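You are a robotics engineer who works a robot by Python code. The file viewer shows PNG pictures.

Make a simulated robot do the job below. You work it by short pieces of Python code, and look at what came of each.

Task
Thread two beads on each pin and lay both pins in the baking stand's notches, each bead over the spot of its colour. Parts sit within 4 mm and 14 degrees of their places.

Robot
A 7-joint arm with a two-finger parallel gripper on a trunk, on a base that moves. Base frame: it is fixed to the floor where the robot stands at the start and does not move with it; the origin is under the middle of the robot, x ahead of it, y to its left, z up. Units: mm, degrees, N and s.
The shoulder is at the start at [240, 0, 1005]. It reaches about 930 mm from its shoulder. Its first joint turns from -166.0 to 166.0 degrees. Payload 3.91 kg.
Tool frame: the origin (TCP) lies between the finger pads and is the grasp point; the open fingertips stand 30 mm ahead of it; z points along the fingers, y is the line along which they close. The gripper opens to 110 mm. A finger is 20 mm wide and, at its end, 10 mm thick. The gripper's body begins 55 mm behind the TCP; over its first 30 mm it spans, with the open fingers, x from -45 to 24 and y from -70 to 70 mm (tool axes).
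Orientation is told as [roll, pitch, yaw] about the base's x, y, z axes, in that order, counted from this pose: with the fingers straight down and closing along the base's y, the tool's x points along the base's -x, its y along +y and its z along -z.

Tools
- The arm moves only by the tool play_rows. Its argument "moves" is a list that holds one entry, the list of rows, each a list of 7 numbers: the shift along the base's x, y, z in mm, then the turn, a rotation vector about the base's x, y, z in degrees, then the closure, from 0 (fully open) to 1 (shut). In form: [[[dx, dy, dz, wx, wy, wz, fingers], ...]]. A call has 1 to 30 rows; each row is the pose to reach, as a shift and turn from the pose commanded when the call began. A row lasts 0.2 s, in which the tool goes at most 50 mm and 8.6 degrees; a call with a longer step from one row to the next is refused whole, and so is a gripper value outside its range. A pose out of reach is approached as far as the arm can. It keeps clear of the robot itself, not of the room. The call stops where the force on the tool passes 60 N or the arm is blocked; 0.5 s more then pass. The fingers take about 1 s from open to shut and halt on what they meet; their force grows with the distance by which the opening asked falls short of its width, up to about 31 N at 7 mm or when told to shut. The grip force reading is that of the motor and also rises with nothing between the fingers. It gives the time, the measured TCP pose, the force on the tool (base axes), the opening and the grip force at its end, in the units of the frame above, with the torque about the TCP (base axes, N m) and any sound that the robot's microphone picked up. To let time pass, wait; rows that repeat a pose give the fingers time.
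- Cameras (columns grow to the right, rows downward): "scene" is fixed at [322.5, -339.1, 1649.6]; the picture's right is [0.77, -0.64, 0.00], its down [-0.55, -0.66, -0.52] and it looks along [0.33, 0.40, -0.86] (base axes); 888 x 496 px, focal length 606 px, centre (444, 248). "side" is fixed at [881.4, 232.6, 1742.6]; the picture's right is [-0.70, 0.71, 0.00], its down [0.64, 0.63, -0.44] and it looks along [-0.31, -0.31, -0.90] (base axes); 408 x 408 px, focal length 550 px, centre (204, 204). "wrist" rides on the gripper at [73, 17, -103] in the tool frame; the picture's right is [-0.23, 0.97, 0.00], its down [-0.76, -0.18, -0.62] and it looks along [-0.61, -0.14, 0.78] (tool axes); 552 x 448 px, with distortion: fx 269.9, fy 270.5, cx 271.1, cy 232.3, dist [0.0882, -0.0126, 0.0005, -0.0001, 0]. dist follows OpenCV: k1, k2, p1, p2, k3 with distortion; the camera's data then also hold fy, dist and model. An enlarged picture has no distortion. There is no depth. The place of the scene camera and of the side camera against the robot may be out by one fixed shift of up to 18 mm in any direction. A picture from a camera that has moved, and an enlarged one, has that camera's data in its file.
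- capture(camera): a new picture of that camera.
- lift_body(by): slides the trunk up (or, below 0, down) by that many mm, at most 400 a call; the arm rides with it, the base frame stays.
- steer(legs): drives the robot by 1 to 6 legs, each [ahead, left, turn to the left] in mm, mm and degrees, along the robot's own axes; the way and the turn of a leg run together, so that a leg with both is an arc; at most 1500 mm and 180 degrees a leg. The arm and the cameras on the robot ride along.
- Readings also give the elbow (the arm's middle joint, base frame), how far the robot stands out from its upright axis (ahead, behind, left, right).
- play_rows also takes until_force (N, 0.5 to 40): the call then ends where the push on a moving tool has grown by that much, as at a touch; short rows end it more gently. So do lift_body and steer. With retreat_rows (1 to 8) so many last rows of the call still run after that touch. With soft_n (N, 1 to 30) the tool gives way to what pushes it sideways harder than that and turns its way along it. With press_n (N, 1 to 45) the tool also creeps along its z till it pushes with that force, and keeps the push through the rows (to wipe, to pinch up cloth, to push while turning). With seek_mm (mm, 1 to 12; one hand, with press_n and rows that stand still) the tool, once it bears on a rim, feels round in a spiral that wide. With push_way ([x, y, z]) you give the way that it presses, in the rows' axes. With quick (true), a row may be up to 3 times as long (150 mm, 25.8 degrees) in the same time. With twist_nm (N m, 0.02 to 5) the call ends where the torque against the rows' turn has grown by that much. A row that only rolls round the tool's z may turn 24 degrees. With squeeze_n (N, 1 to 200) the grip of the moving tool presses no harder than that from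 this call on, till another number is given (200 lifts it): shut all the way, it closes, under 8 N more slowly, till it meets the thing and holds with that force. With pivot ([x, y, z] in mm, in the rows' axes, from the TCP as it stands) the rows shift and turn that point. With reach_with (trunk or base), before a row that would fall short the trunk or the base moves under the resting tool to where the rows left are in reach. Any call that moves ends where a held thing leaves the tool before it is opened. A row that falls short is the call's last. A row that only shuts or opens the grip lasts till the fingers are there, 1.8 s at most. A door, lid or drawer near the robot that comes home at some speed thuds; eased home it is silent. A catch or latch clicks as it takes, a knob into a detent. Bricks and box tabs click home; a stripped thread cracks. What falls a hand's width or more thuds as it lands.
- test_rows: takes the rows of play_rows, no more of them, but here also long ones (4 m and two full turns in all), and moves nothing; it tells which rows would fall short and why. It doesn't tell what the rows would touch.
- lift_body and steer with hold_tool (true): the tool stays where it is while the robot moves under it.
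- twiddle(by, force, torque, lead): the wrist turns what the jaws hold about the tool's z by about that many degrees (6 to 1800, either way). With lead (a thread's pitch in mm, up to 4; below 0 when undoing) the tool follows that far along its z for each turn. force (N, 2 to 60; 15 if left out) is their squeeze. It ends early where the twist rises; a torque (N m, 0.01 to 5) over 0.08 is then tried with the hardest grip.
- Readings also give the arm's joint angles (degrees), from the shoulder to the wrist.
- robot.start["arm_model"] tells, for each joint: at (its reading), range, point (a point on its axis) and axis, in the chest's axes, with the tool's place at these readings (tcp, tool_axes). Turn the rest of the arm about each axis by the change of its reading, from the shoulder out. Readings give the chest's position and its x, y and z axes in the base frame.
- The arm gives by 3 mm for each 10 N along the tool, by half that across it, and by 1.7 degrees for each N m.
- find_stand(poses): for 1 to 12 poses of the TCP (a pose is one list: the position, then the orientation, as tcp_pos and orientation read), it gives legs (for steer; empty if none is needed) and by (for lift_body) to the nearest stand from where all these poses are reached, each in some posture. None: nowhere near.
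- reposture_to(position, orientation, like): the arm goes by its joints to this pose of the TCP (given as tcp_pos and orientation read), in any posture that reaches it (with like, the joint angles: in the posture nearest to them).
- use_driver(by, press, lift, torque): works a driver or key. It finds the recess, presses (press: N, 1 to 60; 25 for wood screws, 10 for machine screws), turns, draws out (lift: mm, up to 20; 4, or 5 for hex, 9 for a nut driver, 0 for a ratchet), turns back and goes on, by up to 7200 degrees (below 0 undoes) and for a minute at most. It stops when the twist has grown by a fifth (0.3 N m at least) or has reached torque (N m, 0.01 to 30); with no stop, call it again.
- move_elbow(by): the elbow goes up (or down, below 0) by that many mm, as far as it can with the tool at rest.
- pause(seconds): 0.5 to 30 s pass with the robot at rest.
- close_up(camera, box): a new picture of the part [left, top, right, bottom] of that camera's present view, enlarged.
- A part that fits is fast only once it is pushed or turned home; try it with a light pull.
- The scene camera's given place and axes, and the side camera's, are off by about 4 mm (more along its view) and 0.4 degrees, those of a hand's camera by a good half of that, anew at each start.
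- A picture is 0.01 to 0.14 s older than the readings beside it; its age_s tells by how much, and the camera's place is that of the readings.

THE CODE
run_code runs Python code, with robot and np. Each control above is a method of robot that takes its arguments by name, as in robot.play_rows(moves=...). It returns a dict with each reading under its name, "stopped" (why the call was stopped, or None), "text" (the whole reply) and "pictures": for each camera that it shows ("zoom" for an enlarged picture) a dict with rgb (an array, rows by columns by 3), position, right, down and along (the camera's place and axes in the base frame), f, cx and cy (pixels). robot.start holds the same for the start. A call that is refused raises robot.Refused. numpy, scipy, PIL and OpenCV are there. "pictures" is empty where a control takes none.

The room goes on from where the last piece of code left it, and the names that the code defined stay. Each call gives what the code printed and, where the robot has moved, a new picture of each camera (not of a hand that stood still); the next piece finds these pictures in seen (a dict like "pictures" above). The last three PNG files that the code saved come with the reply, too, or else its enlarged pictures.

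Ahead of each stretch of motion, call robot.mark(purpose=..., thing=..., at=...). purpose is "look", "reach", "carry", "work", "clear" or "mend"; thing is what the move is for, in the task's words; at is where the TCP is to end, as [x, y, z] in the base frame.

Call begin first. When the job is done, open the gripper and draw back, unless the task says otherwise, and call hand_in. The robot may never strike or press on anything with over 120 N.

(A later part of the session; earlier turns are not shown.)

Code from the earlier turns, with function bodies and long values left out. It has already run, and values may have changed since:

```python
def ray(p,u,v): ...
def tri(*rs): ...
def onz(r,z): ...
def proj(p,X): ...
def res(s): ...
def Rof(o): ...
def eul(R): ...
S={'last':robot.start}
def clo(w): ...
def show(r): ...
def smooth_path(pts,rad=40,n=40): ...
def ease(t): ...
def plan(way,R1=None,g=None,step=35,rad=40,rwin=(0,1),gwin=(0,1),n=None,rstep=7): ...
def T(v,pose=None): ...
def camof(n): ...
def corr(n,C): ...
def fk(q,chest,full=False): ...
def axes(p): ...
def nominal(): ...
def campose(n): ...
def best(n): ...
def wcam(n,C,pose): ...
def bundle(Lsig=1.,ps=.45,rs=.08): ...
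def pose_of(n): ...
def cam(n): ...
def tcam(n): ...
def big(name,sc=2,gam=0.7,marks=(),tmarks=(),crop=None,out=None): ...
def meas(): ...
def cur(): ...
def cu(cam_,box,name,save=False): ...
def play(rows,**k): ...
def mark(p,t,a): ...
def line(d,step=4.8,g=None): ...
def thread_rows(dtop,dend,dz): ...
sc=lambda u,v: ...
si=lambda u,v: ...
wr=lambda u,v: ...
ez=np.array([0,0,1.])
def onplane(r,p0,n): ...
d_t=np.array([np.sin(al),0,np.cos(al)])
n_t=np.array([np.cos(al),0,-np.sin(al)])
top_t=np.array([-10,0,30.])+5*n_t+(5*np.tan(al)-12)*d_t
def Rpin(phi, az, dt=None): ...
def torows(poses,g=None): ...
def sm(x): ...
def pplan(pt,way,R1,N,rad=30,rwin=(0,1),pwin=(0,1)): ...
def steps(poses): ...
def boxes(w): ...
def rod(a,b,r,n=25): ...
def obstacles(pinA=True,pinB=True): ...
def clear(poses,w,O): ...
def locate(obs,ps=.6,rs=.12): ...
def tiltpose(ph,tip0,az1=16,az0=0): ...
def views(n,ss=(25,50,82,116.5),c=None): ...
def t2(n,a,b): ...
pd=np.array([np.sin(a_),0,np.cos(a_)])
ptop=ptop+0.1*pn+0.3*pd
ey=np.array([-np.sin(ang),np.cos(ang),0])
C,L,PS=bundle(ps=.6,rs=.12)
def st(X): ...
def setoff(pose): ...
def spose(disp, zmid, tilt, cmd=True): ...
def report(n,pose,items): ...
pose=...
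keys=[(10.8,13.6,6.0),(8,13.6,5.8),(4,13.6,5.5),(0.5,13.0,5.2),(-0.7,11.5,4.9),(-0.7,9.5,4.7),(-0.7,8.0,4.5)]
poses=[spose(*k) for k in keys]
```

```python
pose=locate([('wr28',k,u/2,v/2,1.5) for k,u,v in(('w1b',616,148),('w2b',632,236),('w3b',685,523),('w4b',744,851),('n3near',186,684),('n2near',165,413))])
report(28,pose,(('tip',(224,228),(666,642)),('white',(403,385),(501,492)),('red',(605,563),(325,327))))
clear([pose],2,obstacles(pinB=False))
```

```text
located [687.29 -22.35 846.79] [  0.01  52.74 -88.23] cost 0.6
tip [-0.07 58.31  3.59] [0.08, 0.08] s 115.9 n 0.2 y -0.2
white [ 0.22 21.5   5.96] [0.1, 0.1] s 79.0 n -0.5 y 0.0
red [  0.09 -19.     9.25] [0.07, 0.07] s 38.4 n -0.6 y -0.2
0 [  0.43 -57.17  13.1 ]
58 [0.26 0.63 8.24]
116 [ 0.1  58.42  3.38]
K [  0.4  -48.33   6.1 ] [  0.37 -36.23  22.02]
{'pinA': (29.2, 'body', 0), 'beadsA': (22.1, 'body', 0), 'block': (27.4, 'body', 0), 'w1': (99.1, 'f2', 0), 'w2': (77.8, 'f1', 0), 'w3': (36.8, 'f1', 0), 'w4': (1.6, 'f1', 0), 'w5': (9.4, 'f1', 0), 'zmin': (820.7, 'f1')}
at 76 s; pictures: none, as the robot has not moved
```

```python
setoff(pose)
keys=[(-0.6,7.4,4.6),(-1.1,6.2,4.4),(-1.2,5.2,4.3)]
poses=[spose(*k) for k in keys];clear([spose(*k,False) for k in keys],2,obstacles(pinB=False))
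r=play(torows(poses),until_force=2.5)
views(29,ss=(25,50,116),c=L['n3far']+[0,0,5])
```

```text
{'pinA': (29.9, 'body', 0), 'beadsA': (21.8, 'body', 2), 'block': (24.0, 'body', 2), 'w1': (100.1, 'f2', 0), 'w2': (79.0, 'f2', 0), 'w3': (37.8, 'f1', 0), 'w4': (1.1, 'f1', 2), 'w5': (5.5, 'f1', 2), 'zmin': (817.3, 'f1')}
{'stopped': None, 'clock': 77.1, 'tcp_pos': [687.3, -24.9, 843.9], 'orientation': [0.0, 53.4, -88.2], 'contact_force': [-0.4, -0.8, -0.6], 'wrist_torque': [-0.02, 0.01, 0.0], 'gripper_width': 1.8, 'grip_force': 18.5, 'joint angles': [73.7, 65.5, -77.0, 105.3, 116.6, -83.0, 118.5], 'elbow': [366.1, -308.9, 869.6], "joints allow a turn about the tool's z of": [80.0, -290.0], 'trunk travel left (down, up)': [-525.0, 157.0], 'robot x, y, heading': [-2.7, -1.9, -0.1], 'chest position': [139.9, -0.8, 1009.3]}
cmd [687.4  -24.12 843.01] [  0.09  53.6  -88.2 ]
[686.08 -24.52 843.73] [ -0.12  53.45 -88.3 ]
at 77 s; pictures: scene, wrist, side, wr29.png, sc29.png, si29.png
```

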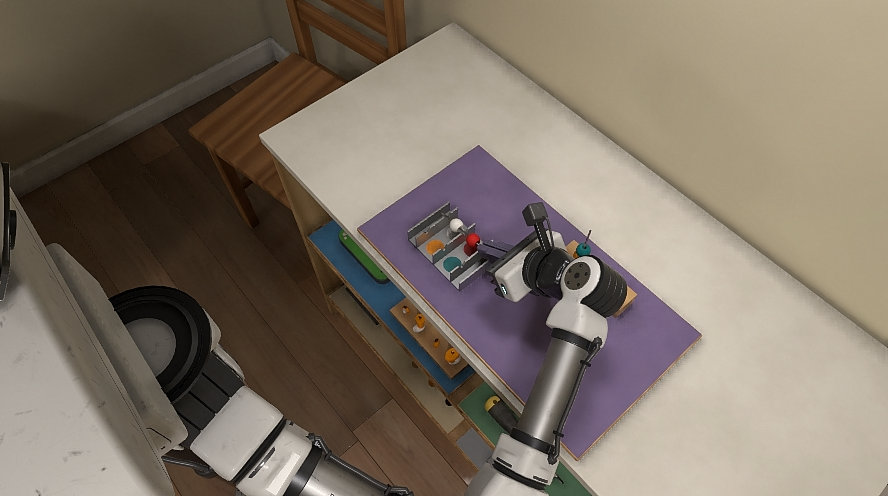

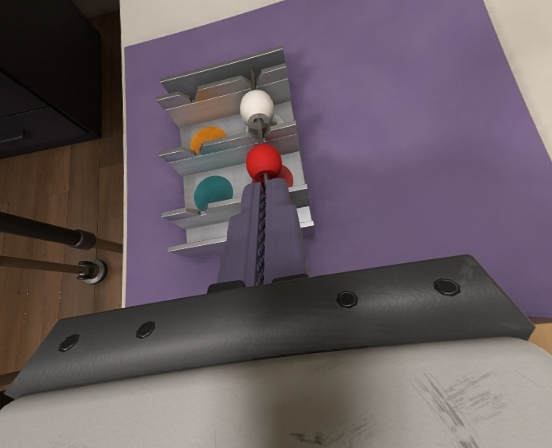

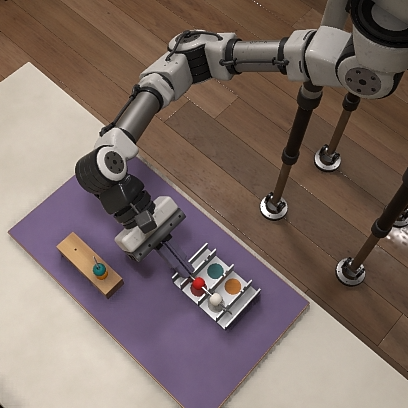

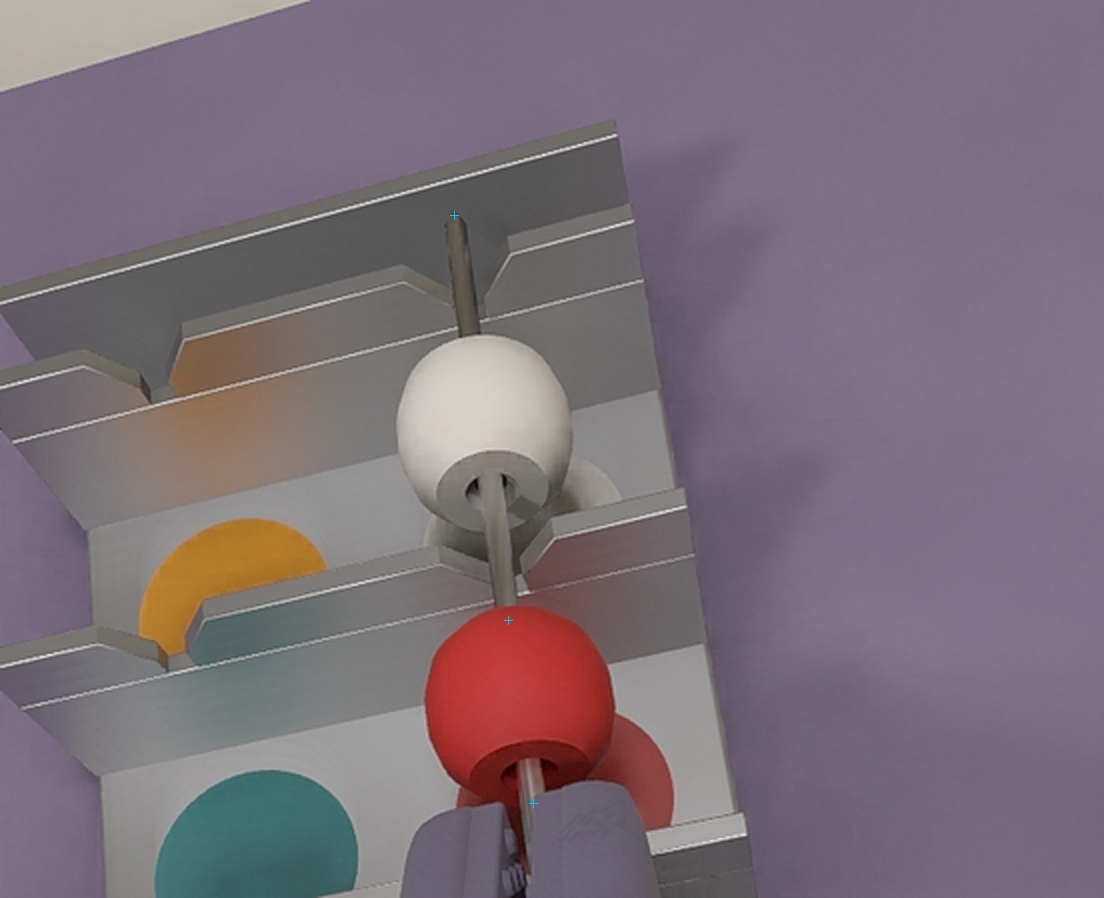

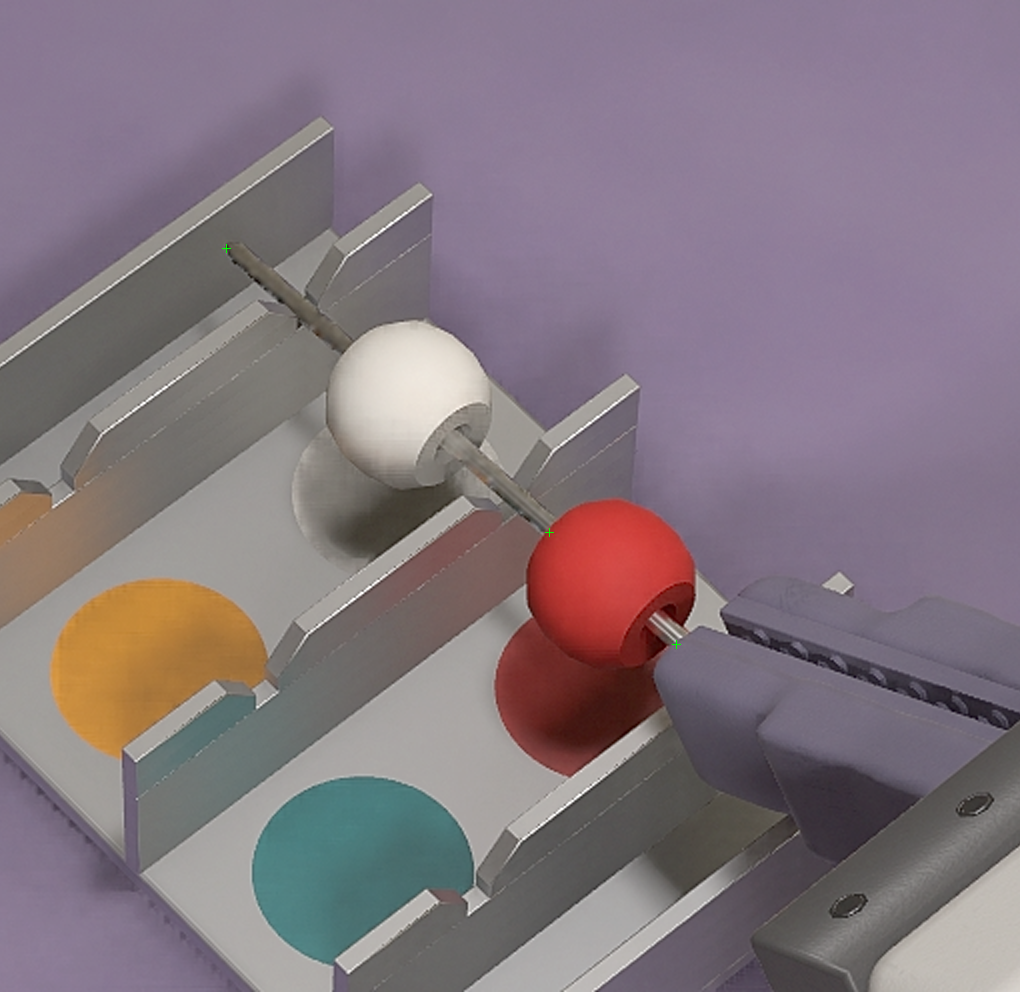

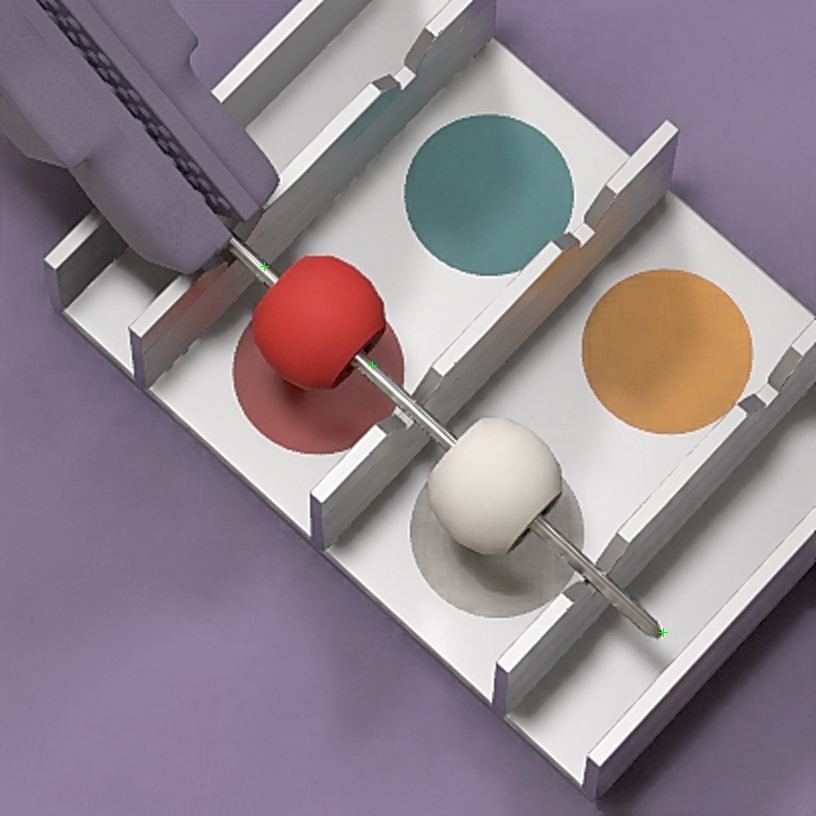

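```python
pose=locate([('wr29',k,u/2,v/2,1.5) for k,u,v in(('w1b',616,126),('w2b',632,212),('w3b',686,497),('w4b',745,824),('n3near',179,662),('n2near',162,393))])
report(29,pose,(('tip',(230,244),(660,634)),('white',(409,404),(495,486)),('red',(611,584),(319,323))))
c=st(T(ptop+58*pd,pose))
if -2.2<c[1]<1 and abs(c[0])<1:
    mark('clear','pin with white and red beads',S['cp'])
    r=play([[0,0,0,0,0,0,clo(14)]])
    views(30,ss=(),c=L['n3far']+[0,0,5])
```

```text
located [686.8  -24.41 843.61] [ -0.11  53.44 -88.34] cost 1.2
tip [-0.65 56.47  2.28] [0.02, 0.02] s 115.7 n 0.5 y -0.2
white [-0.3  19.68  3.88] [0.07, 0.07] s 78.9 n -0.5 y 0.0
red [ -0.33 -20.81   6.59] [0.07, 0.07] s 38.3 n -0.7 y -0.1
0 [ -0.14 -58.98  10.03]
58 [-0.29 -1.13  5.87]
116 [-0.45 56.72  1.71]
K [ -0.17 -50.06   3.13] [ -0.18 -38.15  19.2 ]
{'stopped': None, 'clock': 77.9, 'tcp_pos': [687.3, -25.0, 843.9], 'orientation': [0.0, 53.4, -88.2], 'contact_force': [-0.6, 0.2, 0.2], 'mean force': [-0.02, 0.0, 0.02], 'wrist_torque': [0.0, 0.0, 0.01], 'gripper_width': 14.1, 'grip_force': 0.1, 'joint angles': [73.7, 65.5, -77.0, 105.3, 116.5, -83.0, 118.5], 'elbow': [366.1, -308.9, 869.6], "joints allow a turn about the tool's z of": [80.0, -290.0], 'trunk travel left (down, up)': [-525.0, 157.0], 'robot x, y, heading': [-2.7, -1.9, -0.1], 'chest position': [139.9, -0.8, 1009.3]}
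cmd [687.4  -24.12 843.01] [  0.09  53.6  -88.2 ]
[686.08 -24.63 843.67] [ -0.13  53.45 -88.3 ]
at 78 s; pictures: scene, wrist, side, wr30.png, sc30.png, si30.png
```

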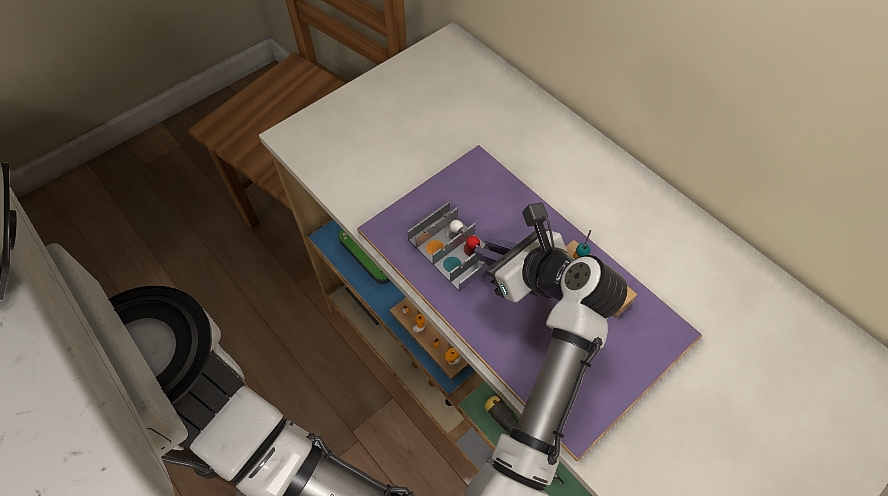

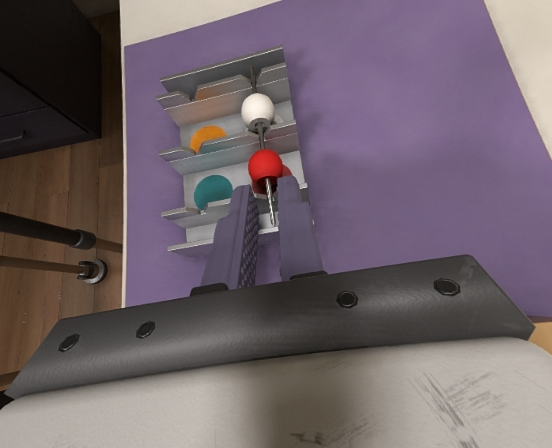

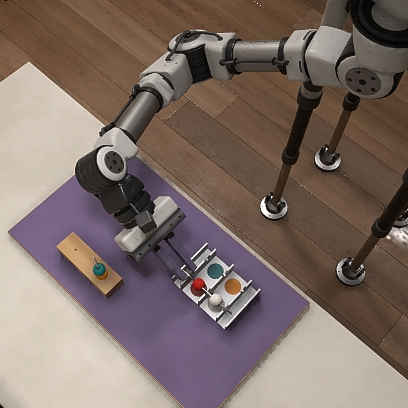

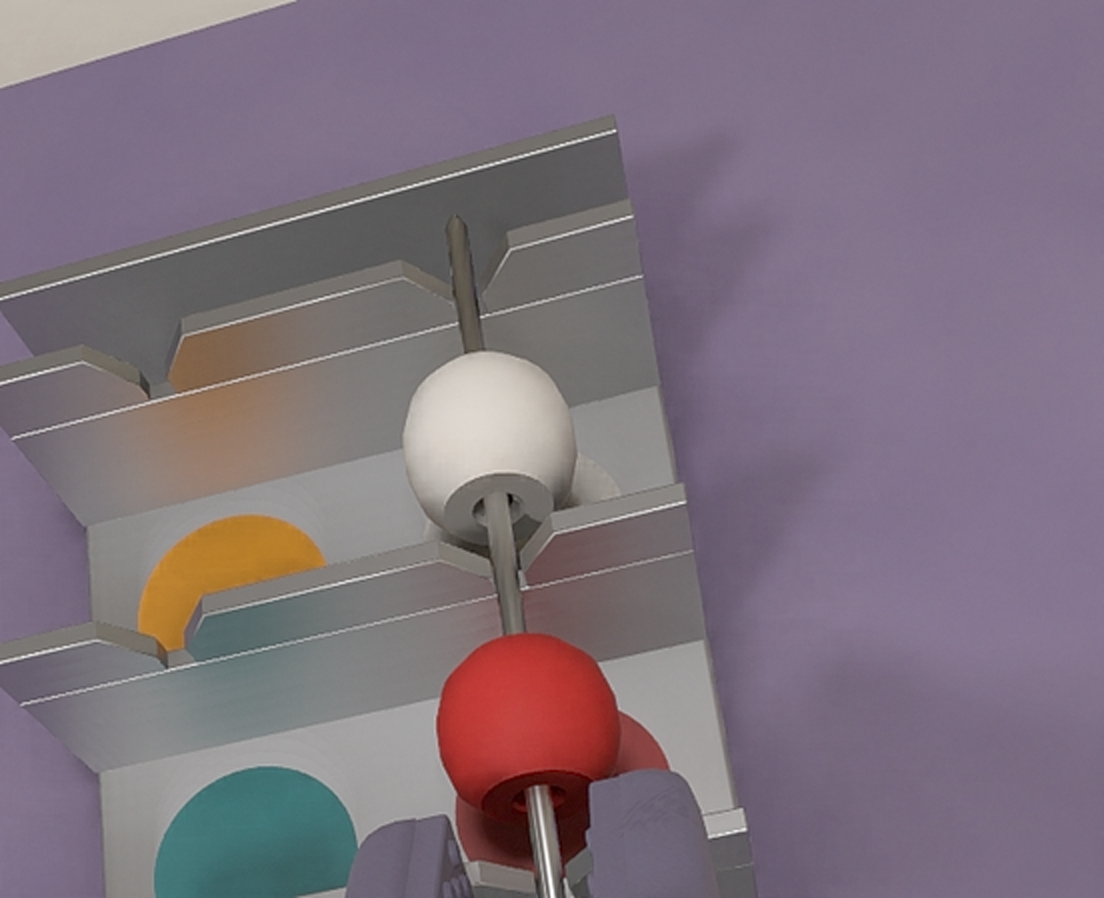

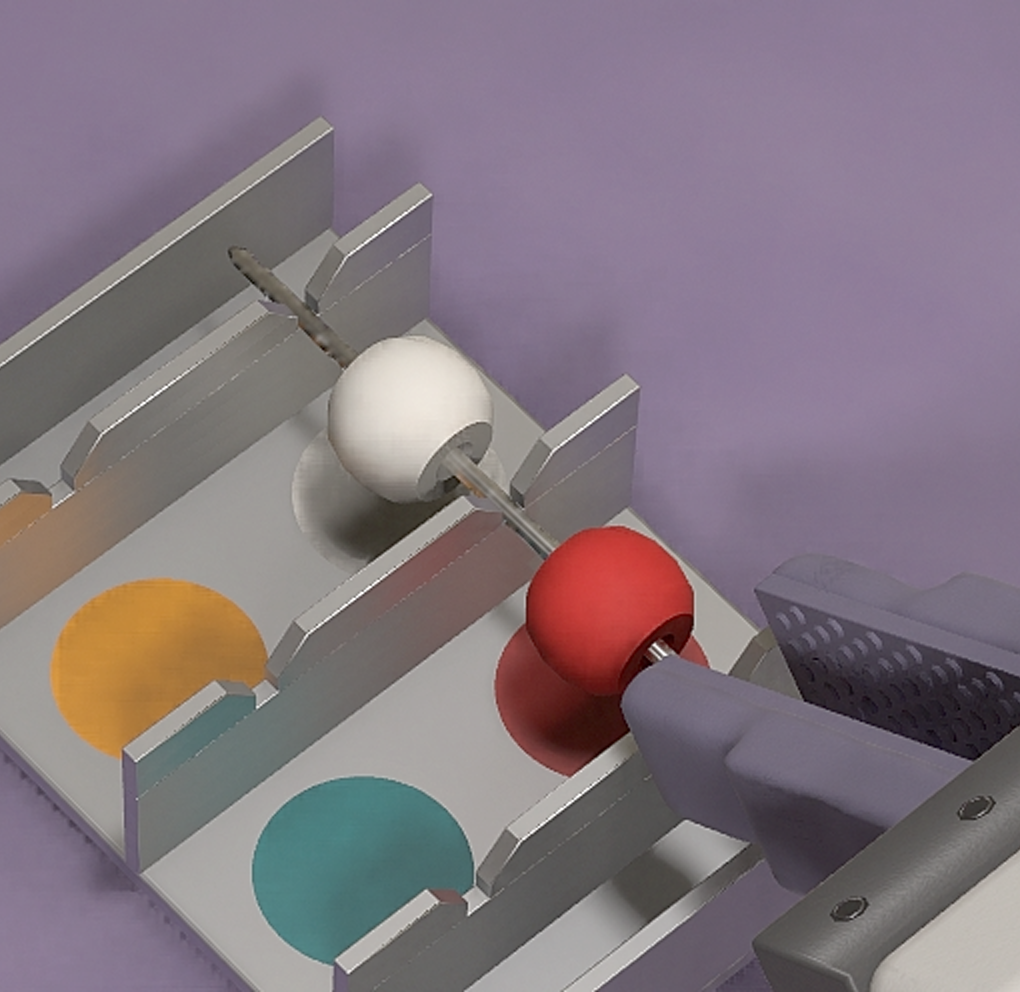

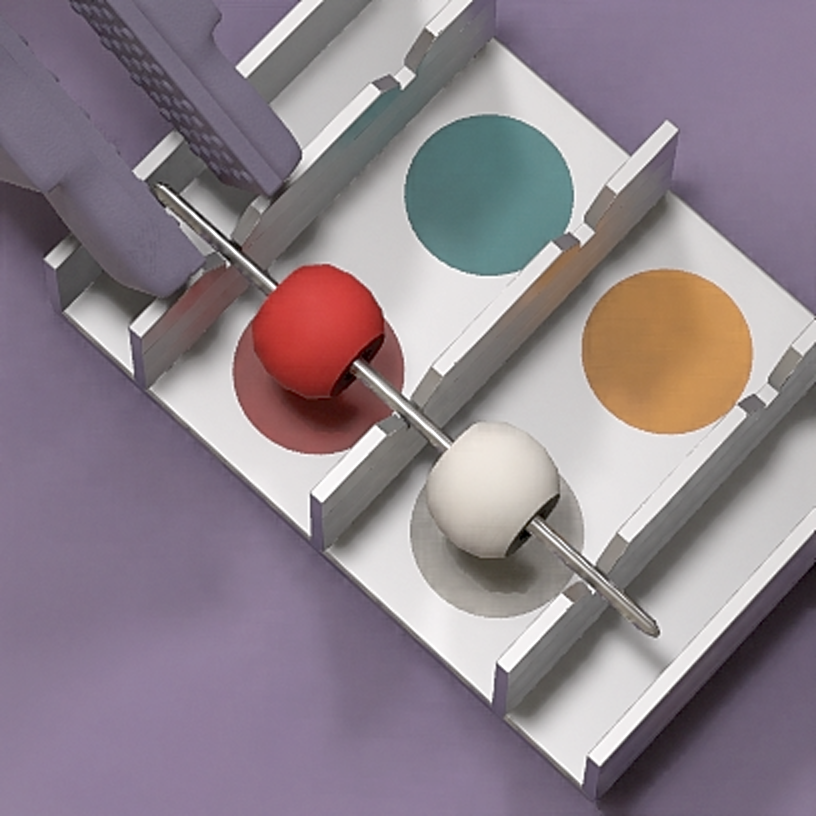

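```python
for k,a,b in(('tip',(231,250),(657,635)),('white',(411,419),(493,489)),('red',(610,611),(318,331))): print(k,st(t2(30,a,b)[0]))
A=L['A2'];print(A,L['pinA_bot'])
gA=np.array([L['pinA_bot'][0]+.3+1.3,A[1]+.4,A[2]-1.5])
p0=T(top_t)
poses=pplan(top_t,[p0+[0,-12,30],[700,-62,900],[gA[0]-8,gA[1]+28,945],[gA[0],gA[1]+8,925],gA],Rpin(0,0),24,rad=[15,35,25,10],rwin=(.1,.88))
ws=14+10*sm((np.arange(1,25)-6)/6)
print(steps(poses));O=obstacles(pinB=False);O['laid']=rod(L['n3far']-59*ey+[0,0,1.5],L['n3far']+58*ey+[0,0,1.5],1.5)+[(L['n3far']+s*ey+[0,0,1],11.2) for s in(-21,20)]
clear(poses,ws,O);clear(poses[:19],ws,O)
rows=torows(poses,[clo(x) for x in ws]);print(robot.test_rows(moves=[rows])['text'])
```

```text
tip [-0.57 56.15  1.06]
white [-0.36 19.2   0.77]
red [ -0.57 -21.28   0.55]
[ 790.21 -109.43  906.12] [ 791.99 -108.21  819.56]
(np.float64(13.658929844797118), np.float64(6.848290339357321))
{'pinA': (7.1, 'f2', 20), 'beadsA': (21.2, 'body', 0), 'block': (24.1, 'body', 0), 'w1': (100.7, 'f1', 0), 'w2': (79.5, 'f1', 0), 'w3': (38.1, 'f1', 0), 'w4': (1.7, 'f1', 0), 'w5': (6.3, 'f1', 0), 'laid': (5.4, 'f2', 0), 'zmin': (818.2, 'f2')}
{'pinA': (16.1, 'f2', 18), 'beadsA': (21.2, 'body', 0), 'block': (24.1, 'body', 0), 'w1': (100.7, 'f1', 0), 'w2': (79.5, 'f1', 0), 'w3': (38.1, 'f1', 0), 'w4': (1.7, 'f1', 0), 'w5': (6.3, 'f1', 0), 'laid': (5.4, 'f2', 0), 'zmin': (818.2, 'f2')}
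every row is in reach
at 78 s; pictures: scene, wrist, side
```

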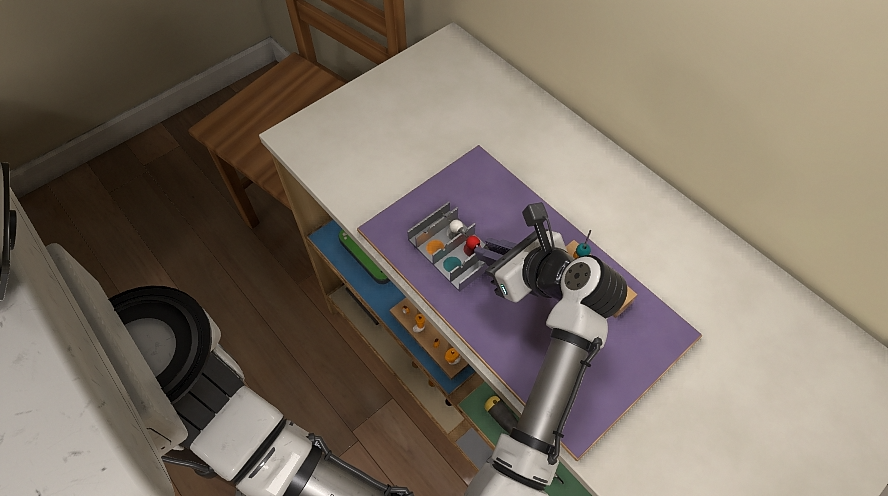

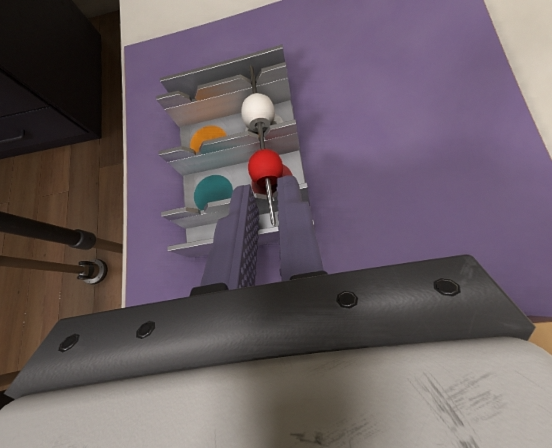

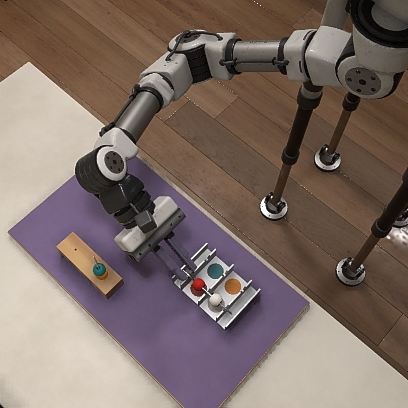

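```python
mark('reach','pin with orange and teal beads',poses[-1][0])
r=play(rows)
cu('wrist',[200,60,360,240],'wr31');big('wr31',gam=.7,marks=[A,L['blk3'],L['blk4']],tmarks=[top_t])
u,v=proj(cam('sc_'),A)
cu('scene',[u-40,v-35,u+40,v+48],'sc31');big('sc31',sc=1,marks=[A])
print(best('wr31')[0],eul(best('wr31')[1]))
```

```text
{'stopped': None, 'clock': 83.0, 'tcp_pos': [793.7, -90.0, 918.9], 'orientation': [0.2, -31.8, -90.2], 'contact_force': [0.5, -0.6, -0.4], 'wrist_torque': [0.01, -0.03, 0.0], 'gripper_width': 24.6, 'grip_force': 0.1, 'joint angles': [43.3, 108.6, -96.7, 89.9, 85.6, -105.7, 132.7], 'elbow': [512.7, -211.5, 1122.7], "joints allow a turn about the tool's z of": [40.0, -300.0], 'trunk travel left (down, up)': [-525.0, 157.0], 'robot x, y, heading': [-2.7, -1.9, -0.1], 'chest position': [139.9, -0.8, 1009.7]}
cmd [793.59 -89.65 915.89] [  0. -32. -90.]
[792.95 -89.78 918.7 ] [  0.26 -31.81 -90.26]
at 83 s; pictures: scene, wrist, side, wr31.png, sc31.png
```

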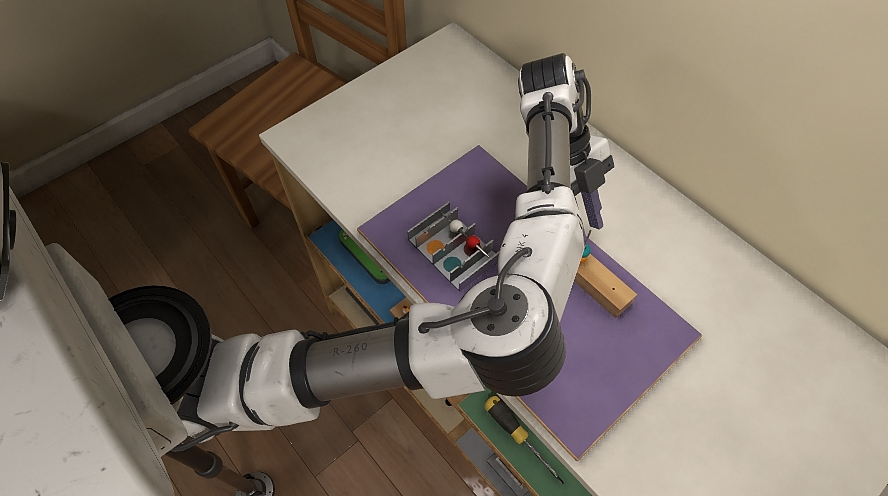

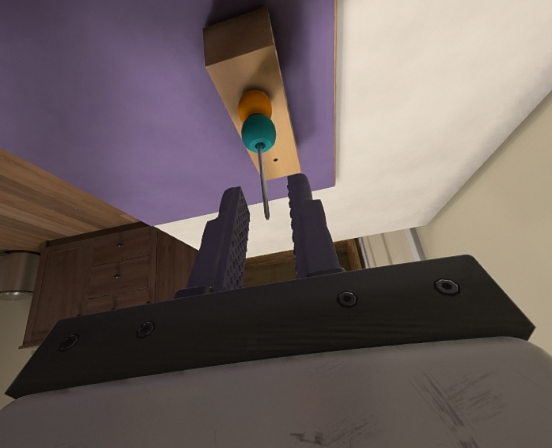

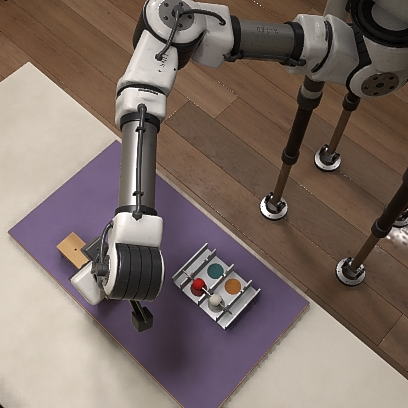

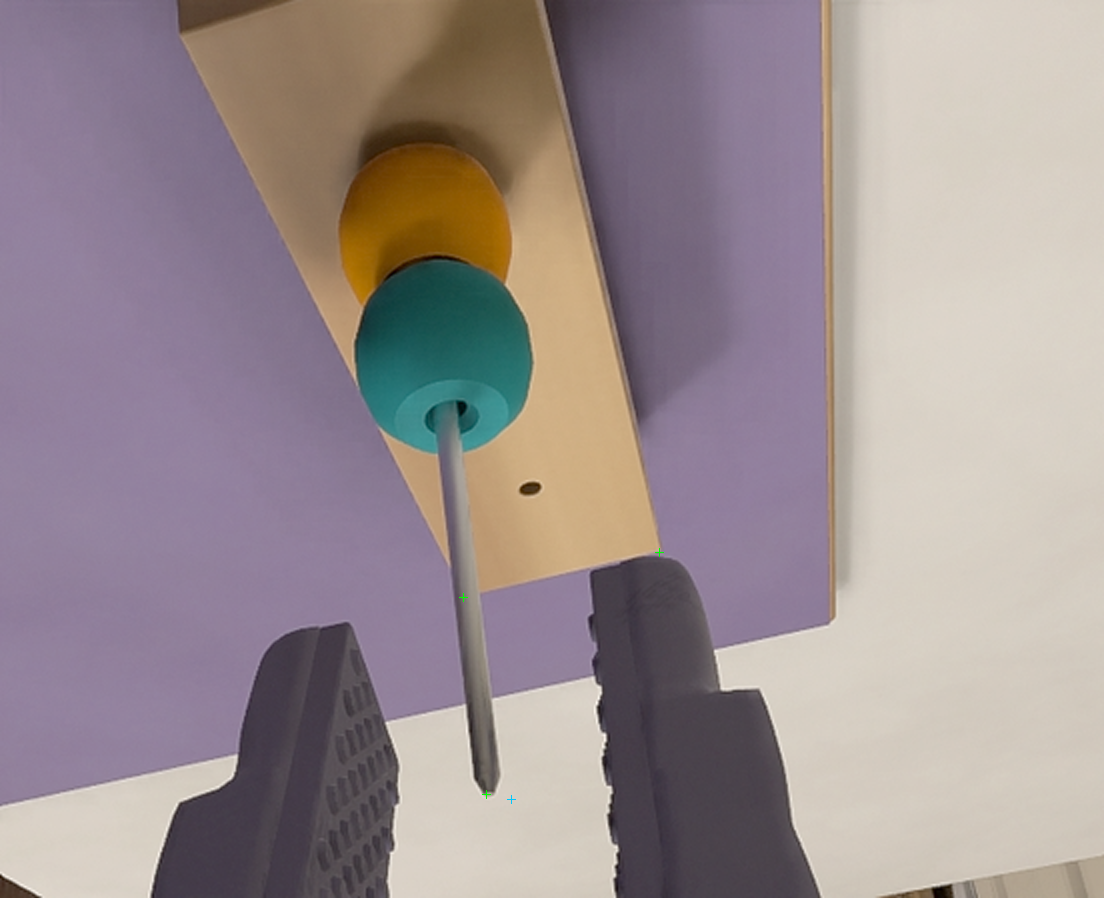

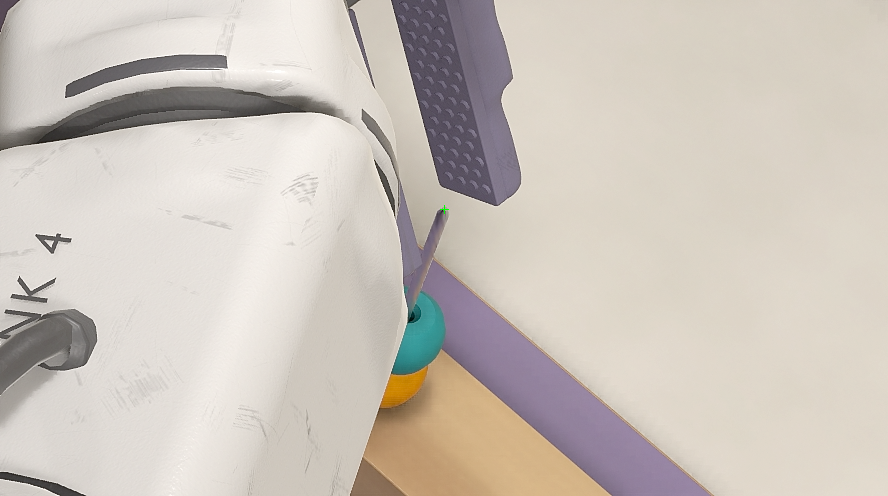

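```python
t,R=locate([('wr31','A2',487/2,795/2,1.3),('wr31','blk4',661/2,551/2,1.3),('wr31','blk2',180/2,35/2,1.5)])
q=R.T@(A-t);print(q,(q-top_t)@d_t,(q-top_t)@n_t)
hx=L['pinA_bot'][0]+.3
d=np.array([hx,A[1],A[2]])-T([-10.2,0,19.2],(t,R));print(d)
if np.abs(d).max()<3:
    r=play([[*map(float,d),0,0,0,clo(16)],[*map(float,d),0,0,0,1.0]],squeeze_n=20)
    cu('wrist',[200,60,360,240],'wr32');big('wr32',gam=.7,marks=[L['blk2'],L['blk4']],tmarks=[top_t+s*d_t for s in(25,50)])
    cu('scene',[u-40,v-35,u+40,v+48],'sc32');big('sc32',sc=2,marks=[A],crop=[250,50,650,450])
    print(best('wr32')[0],eul(best('wr32')[1]))
```

```text
located [792.79 -90.26 918.54] [  0.24 -31.84 -90.25] cost 1.0
[-9.74 -2.58 20.66] 1.0922715931139564 0.17000407961830225
[-0.5  -0.37 -1.49]
{'stopped': None, 'clock': 85.0, 'tcp_pos': [794.0, -90.5, 916.0], 'orientation': [0.0, -32.0, -90.1], 'contact_force': [0.6, 1.0, 0.0], 'wrist_torque': [0.0, -0.02, -0.01], 'gripper_width': 1.9, 'grip_force': 19.0, 'joint angles': [43.2, 108.4, -97.0, 90.0, 85.4, -105.8, 132.7], 'elbow': [514.5, -210.5, 1120.4], "joints allow a turn about the tool's z of": [40.0, -300.0], 'trunk travel left (down, up)': [-525.0, 157.0], 'robot x, y, heading': [-2.7, -1.9, -0.1], 'chest position': [139.9, -0.8, 1009.7]}
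cmd [793.09 -90.03 914.4 ] [  0. -32. -90.]
[792.73 -90.67 915.56] [  0.04 -32.   -90.12]
at 85 s; pictures: scene, wrist, side, wr32.png, sc32.png
```

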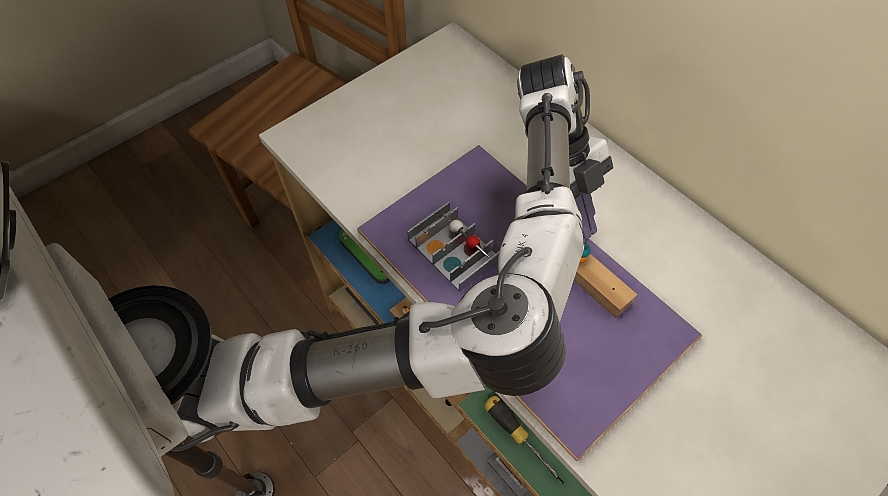

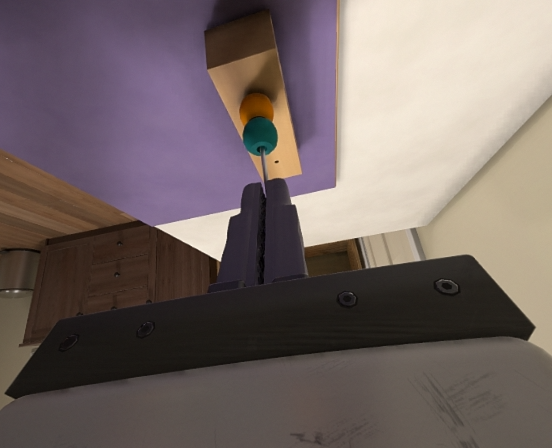

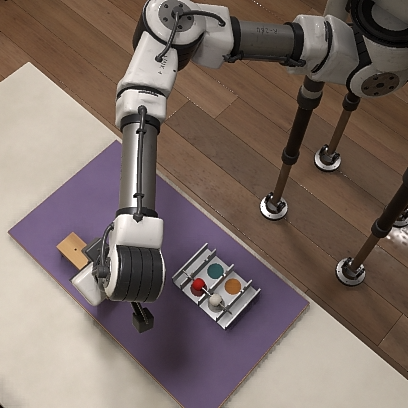

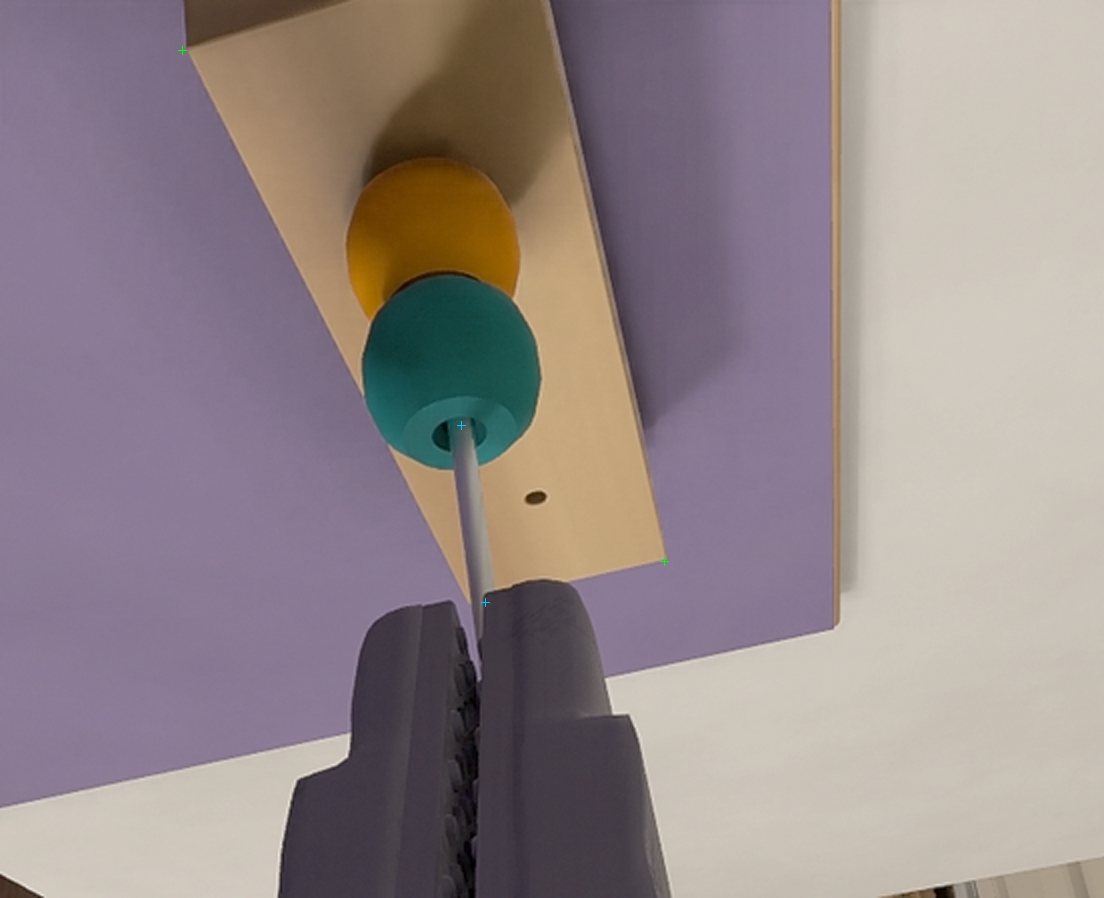

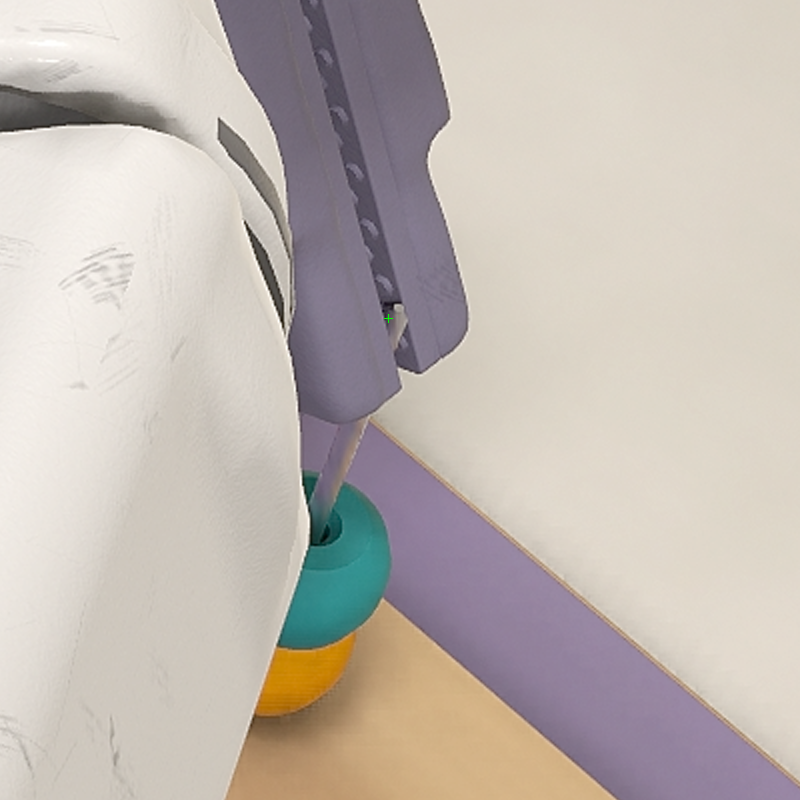

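```python
t,R=locate([('wr32','blk4',666/2,560/2,1.3),('wr32','blk2',186/2,48/2,1.5)])
top=onz(ray(cam('sc32'),250+399/2,50+307/2),A[2]);print(top)
ptop=R.T@(top-t);ptop[1]=0
a_=np.radians(32.4);pd=np.array([np.sin(a_),0,np.cos(a_)]);pn=np.cross([0,1,0],pd);print(ptop)
tipv=ptop+116.3*pd
tipb=T(tipv);tip0=tipb+[0,0,32.3];print(tip0)
def tiltpose(ph,tip0,az1=10,dz=2.0):
    az=az1*np.clip(ph/65,0,1)
    R=Rpin(ph,az,pd);f=np.array([np.sin(np.radians(az1)),np.cos(np.radians(az1)),0])
    tp=tip0+dz*np.sin(np.radians(max(ph,0)))*ez+f*3*sm((ph-35)/30)
    return tp-R@tipv,R
dz=(823.5-tip0[2])/np.sin(np.radians(66));print(dz)
poses=[(S['cp']+[0,0,32.3*e],S['cR']) for e in ease(np.arange(1,7)/6)]+[tiltpose(p,tip0,10,dz) for p in 0.4+65.6*ease(np.arange(1,19)/18)]
print(steps(poses));O=obstacles(False,False);clear(poses,2,O)
rows=torows(poses);tx=robot.test_rows(moves=[rows])['text'];print(tx)
if 'every row' in tx and 0<dz<5:
    mark('work','pin with orange and teal beads: draw out and tip level',tiltpose(90,tip0)[0]+[0,0,10])
    r=play(rows)
    views(33,ss=(25,50,82,116))
```

```text
located [792.37 -90.7  915.64] [  0.01 -32.   -90.11] cost 0.3
[ 792.33 -109.13  906.12]
[-10.59   0.    17.84]
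[ 793.09 -107.65  820.88]
2.8685375203024144
(np.float64(12.554920804100917), np.float64(5.762615428846271))
{'block': (41.1, 'f1', 23), 'w1': (156.6, 'cam', 0), 'w2': (144.8, 'cam', 0), 'w3': (138.1, 'cam', 0), 'w4': (132.1, 'body', 0), 'w5': (126.0, 'f2b', 0), 'zmin': (861.0, 'f1')}
every row is in reach
{'stopped': None, 'clock': 90.1, 'tcp_pos': [773.8, -210.2, 892.8], 'orientation': [-0.3, 33.7, -100.1], 'contact_force': [-0.5, -0.1, -0.5], 'wrist_torque': [0.01, 0.02, 0.03], 'gripper_width': 1.9, 'grip_force': 19.2, 'joint angles': [68.5, 84.0, -74.1, 76.0, 112.6, -93.4, 110.5], 'elbow': [402.5, -322.9, 982.2], "joints allow a turn about the tool's z of": [80.0, -280.0], 'trunk travel left (down, up)': [-525.0, 157.0], 'robot x, y, heading': [-2.7, -1.9, -0.1], 'chest position': [140.0, -0.8, 1009.3]}
cmd [ 774.97 -210.36  891.52] [   0.    33.6 -100. ]
[ 773.23 -210.69  892.4 ] [  -0.32   33.72 -100.1 ]
at 90 s; pictures: scene, wrist, side, wr33.png, sc33.png, si33.png
```

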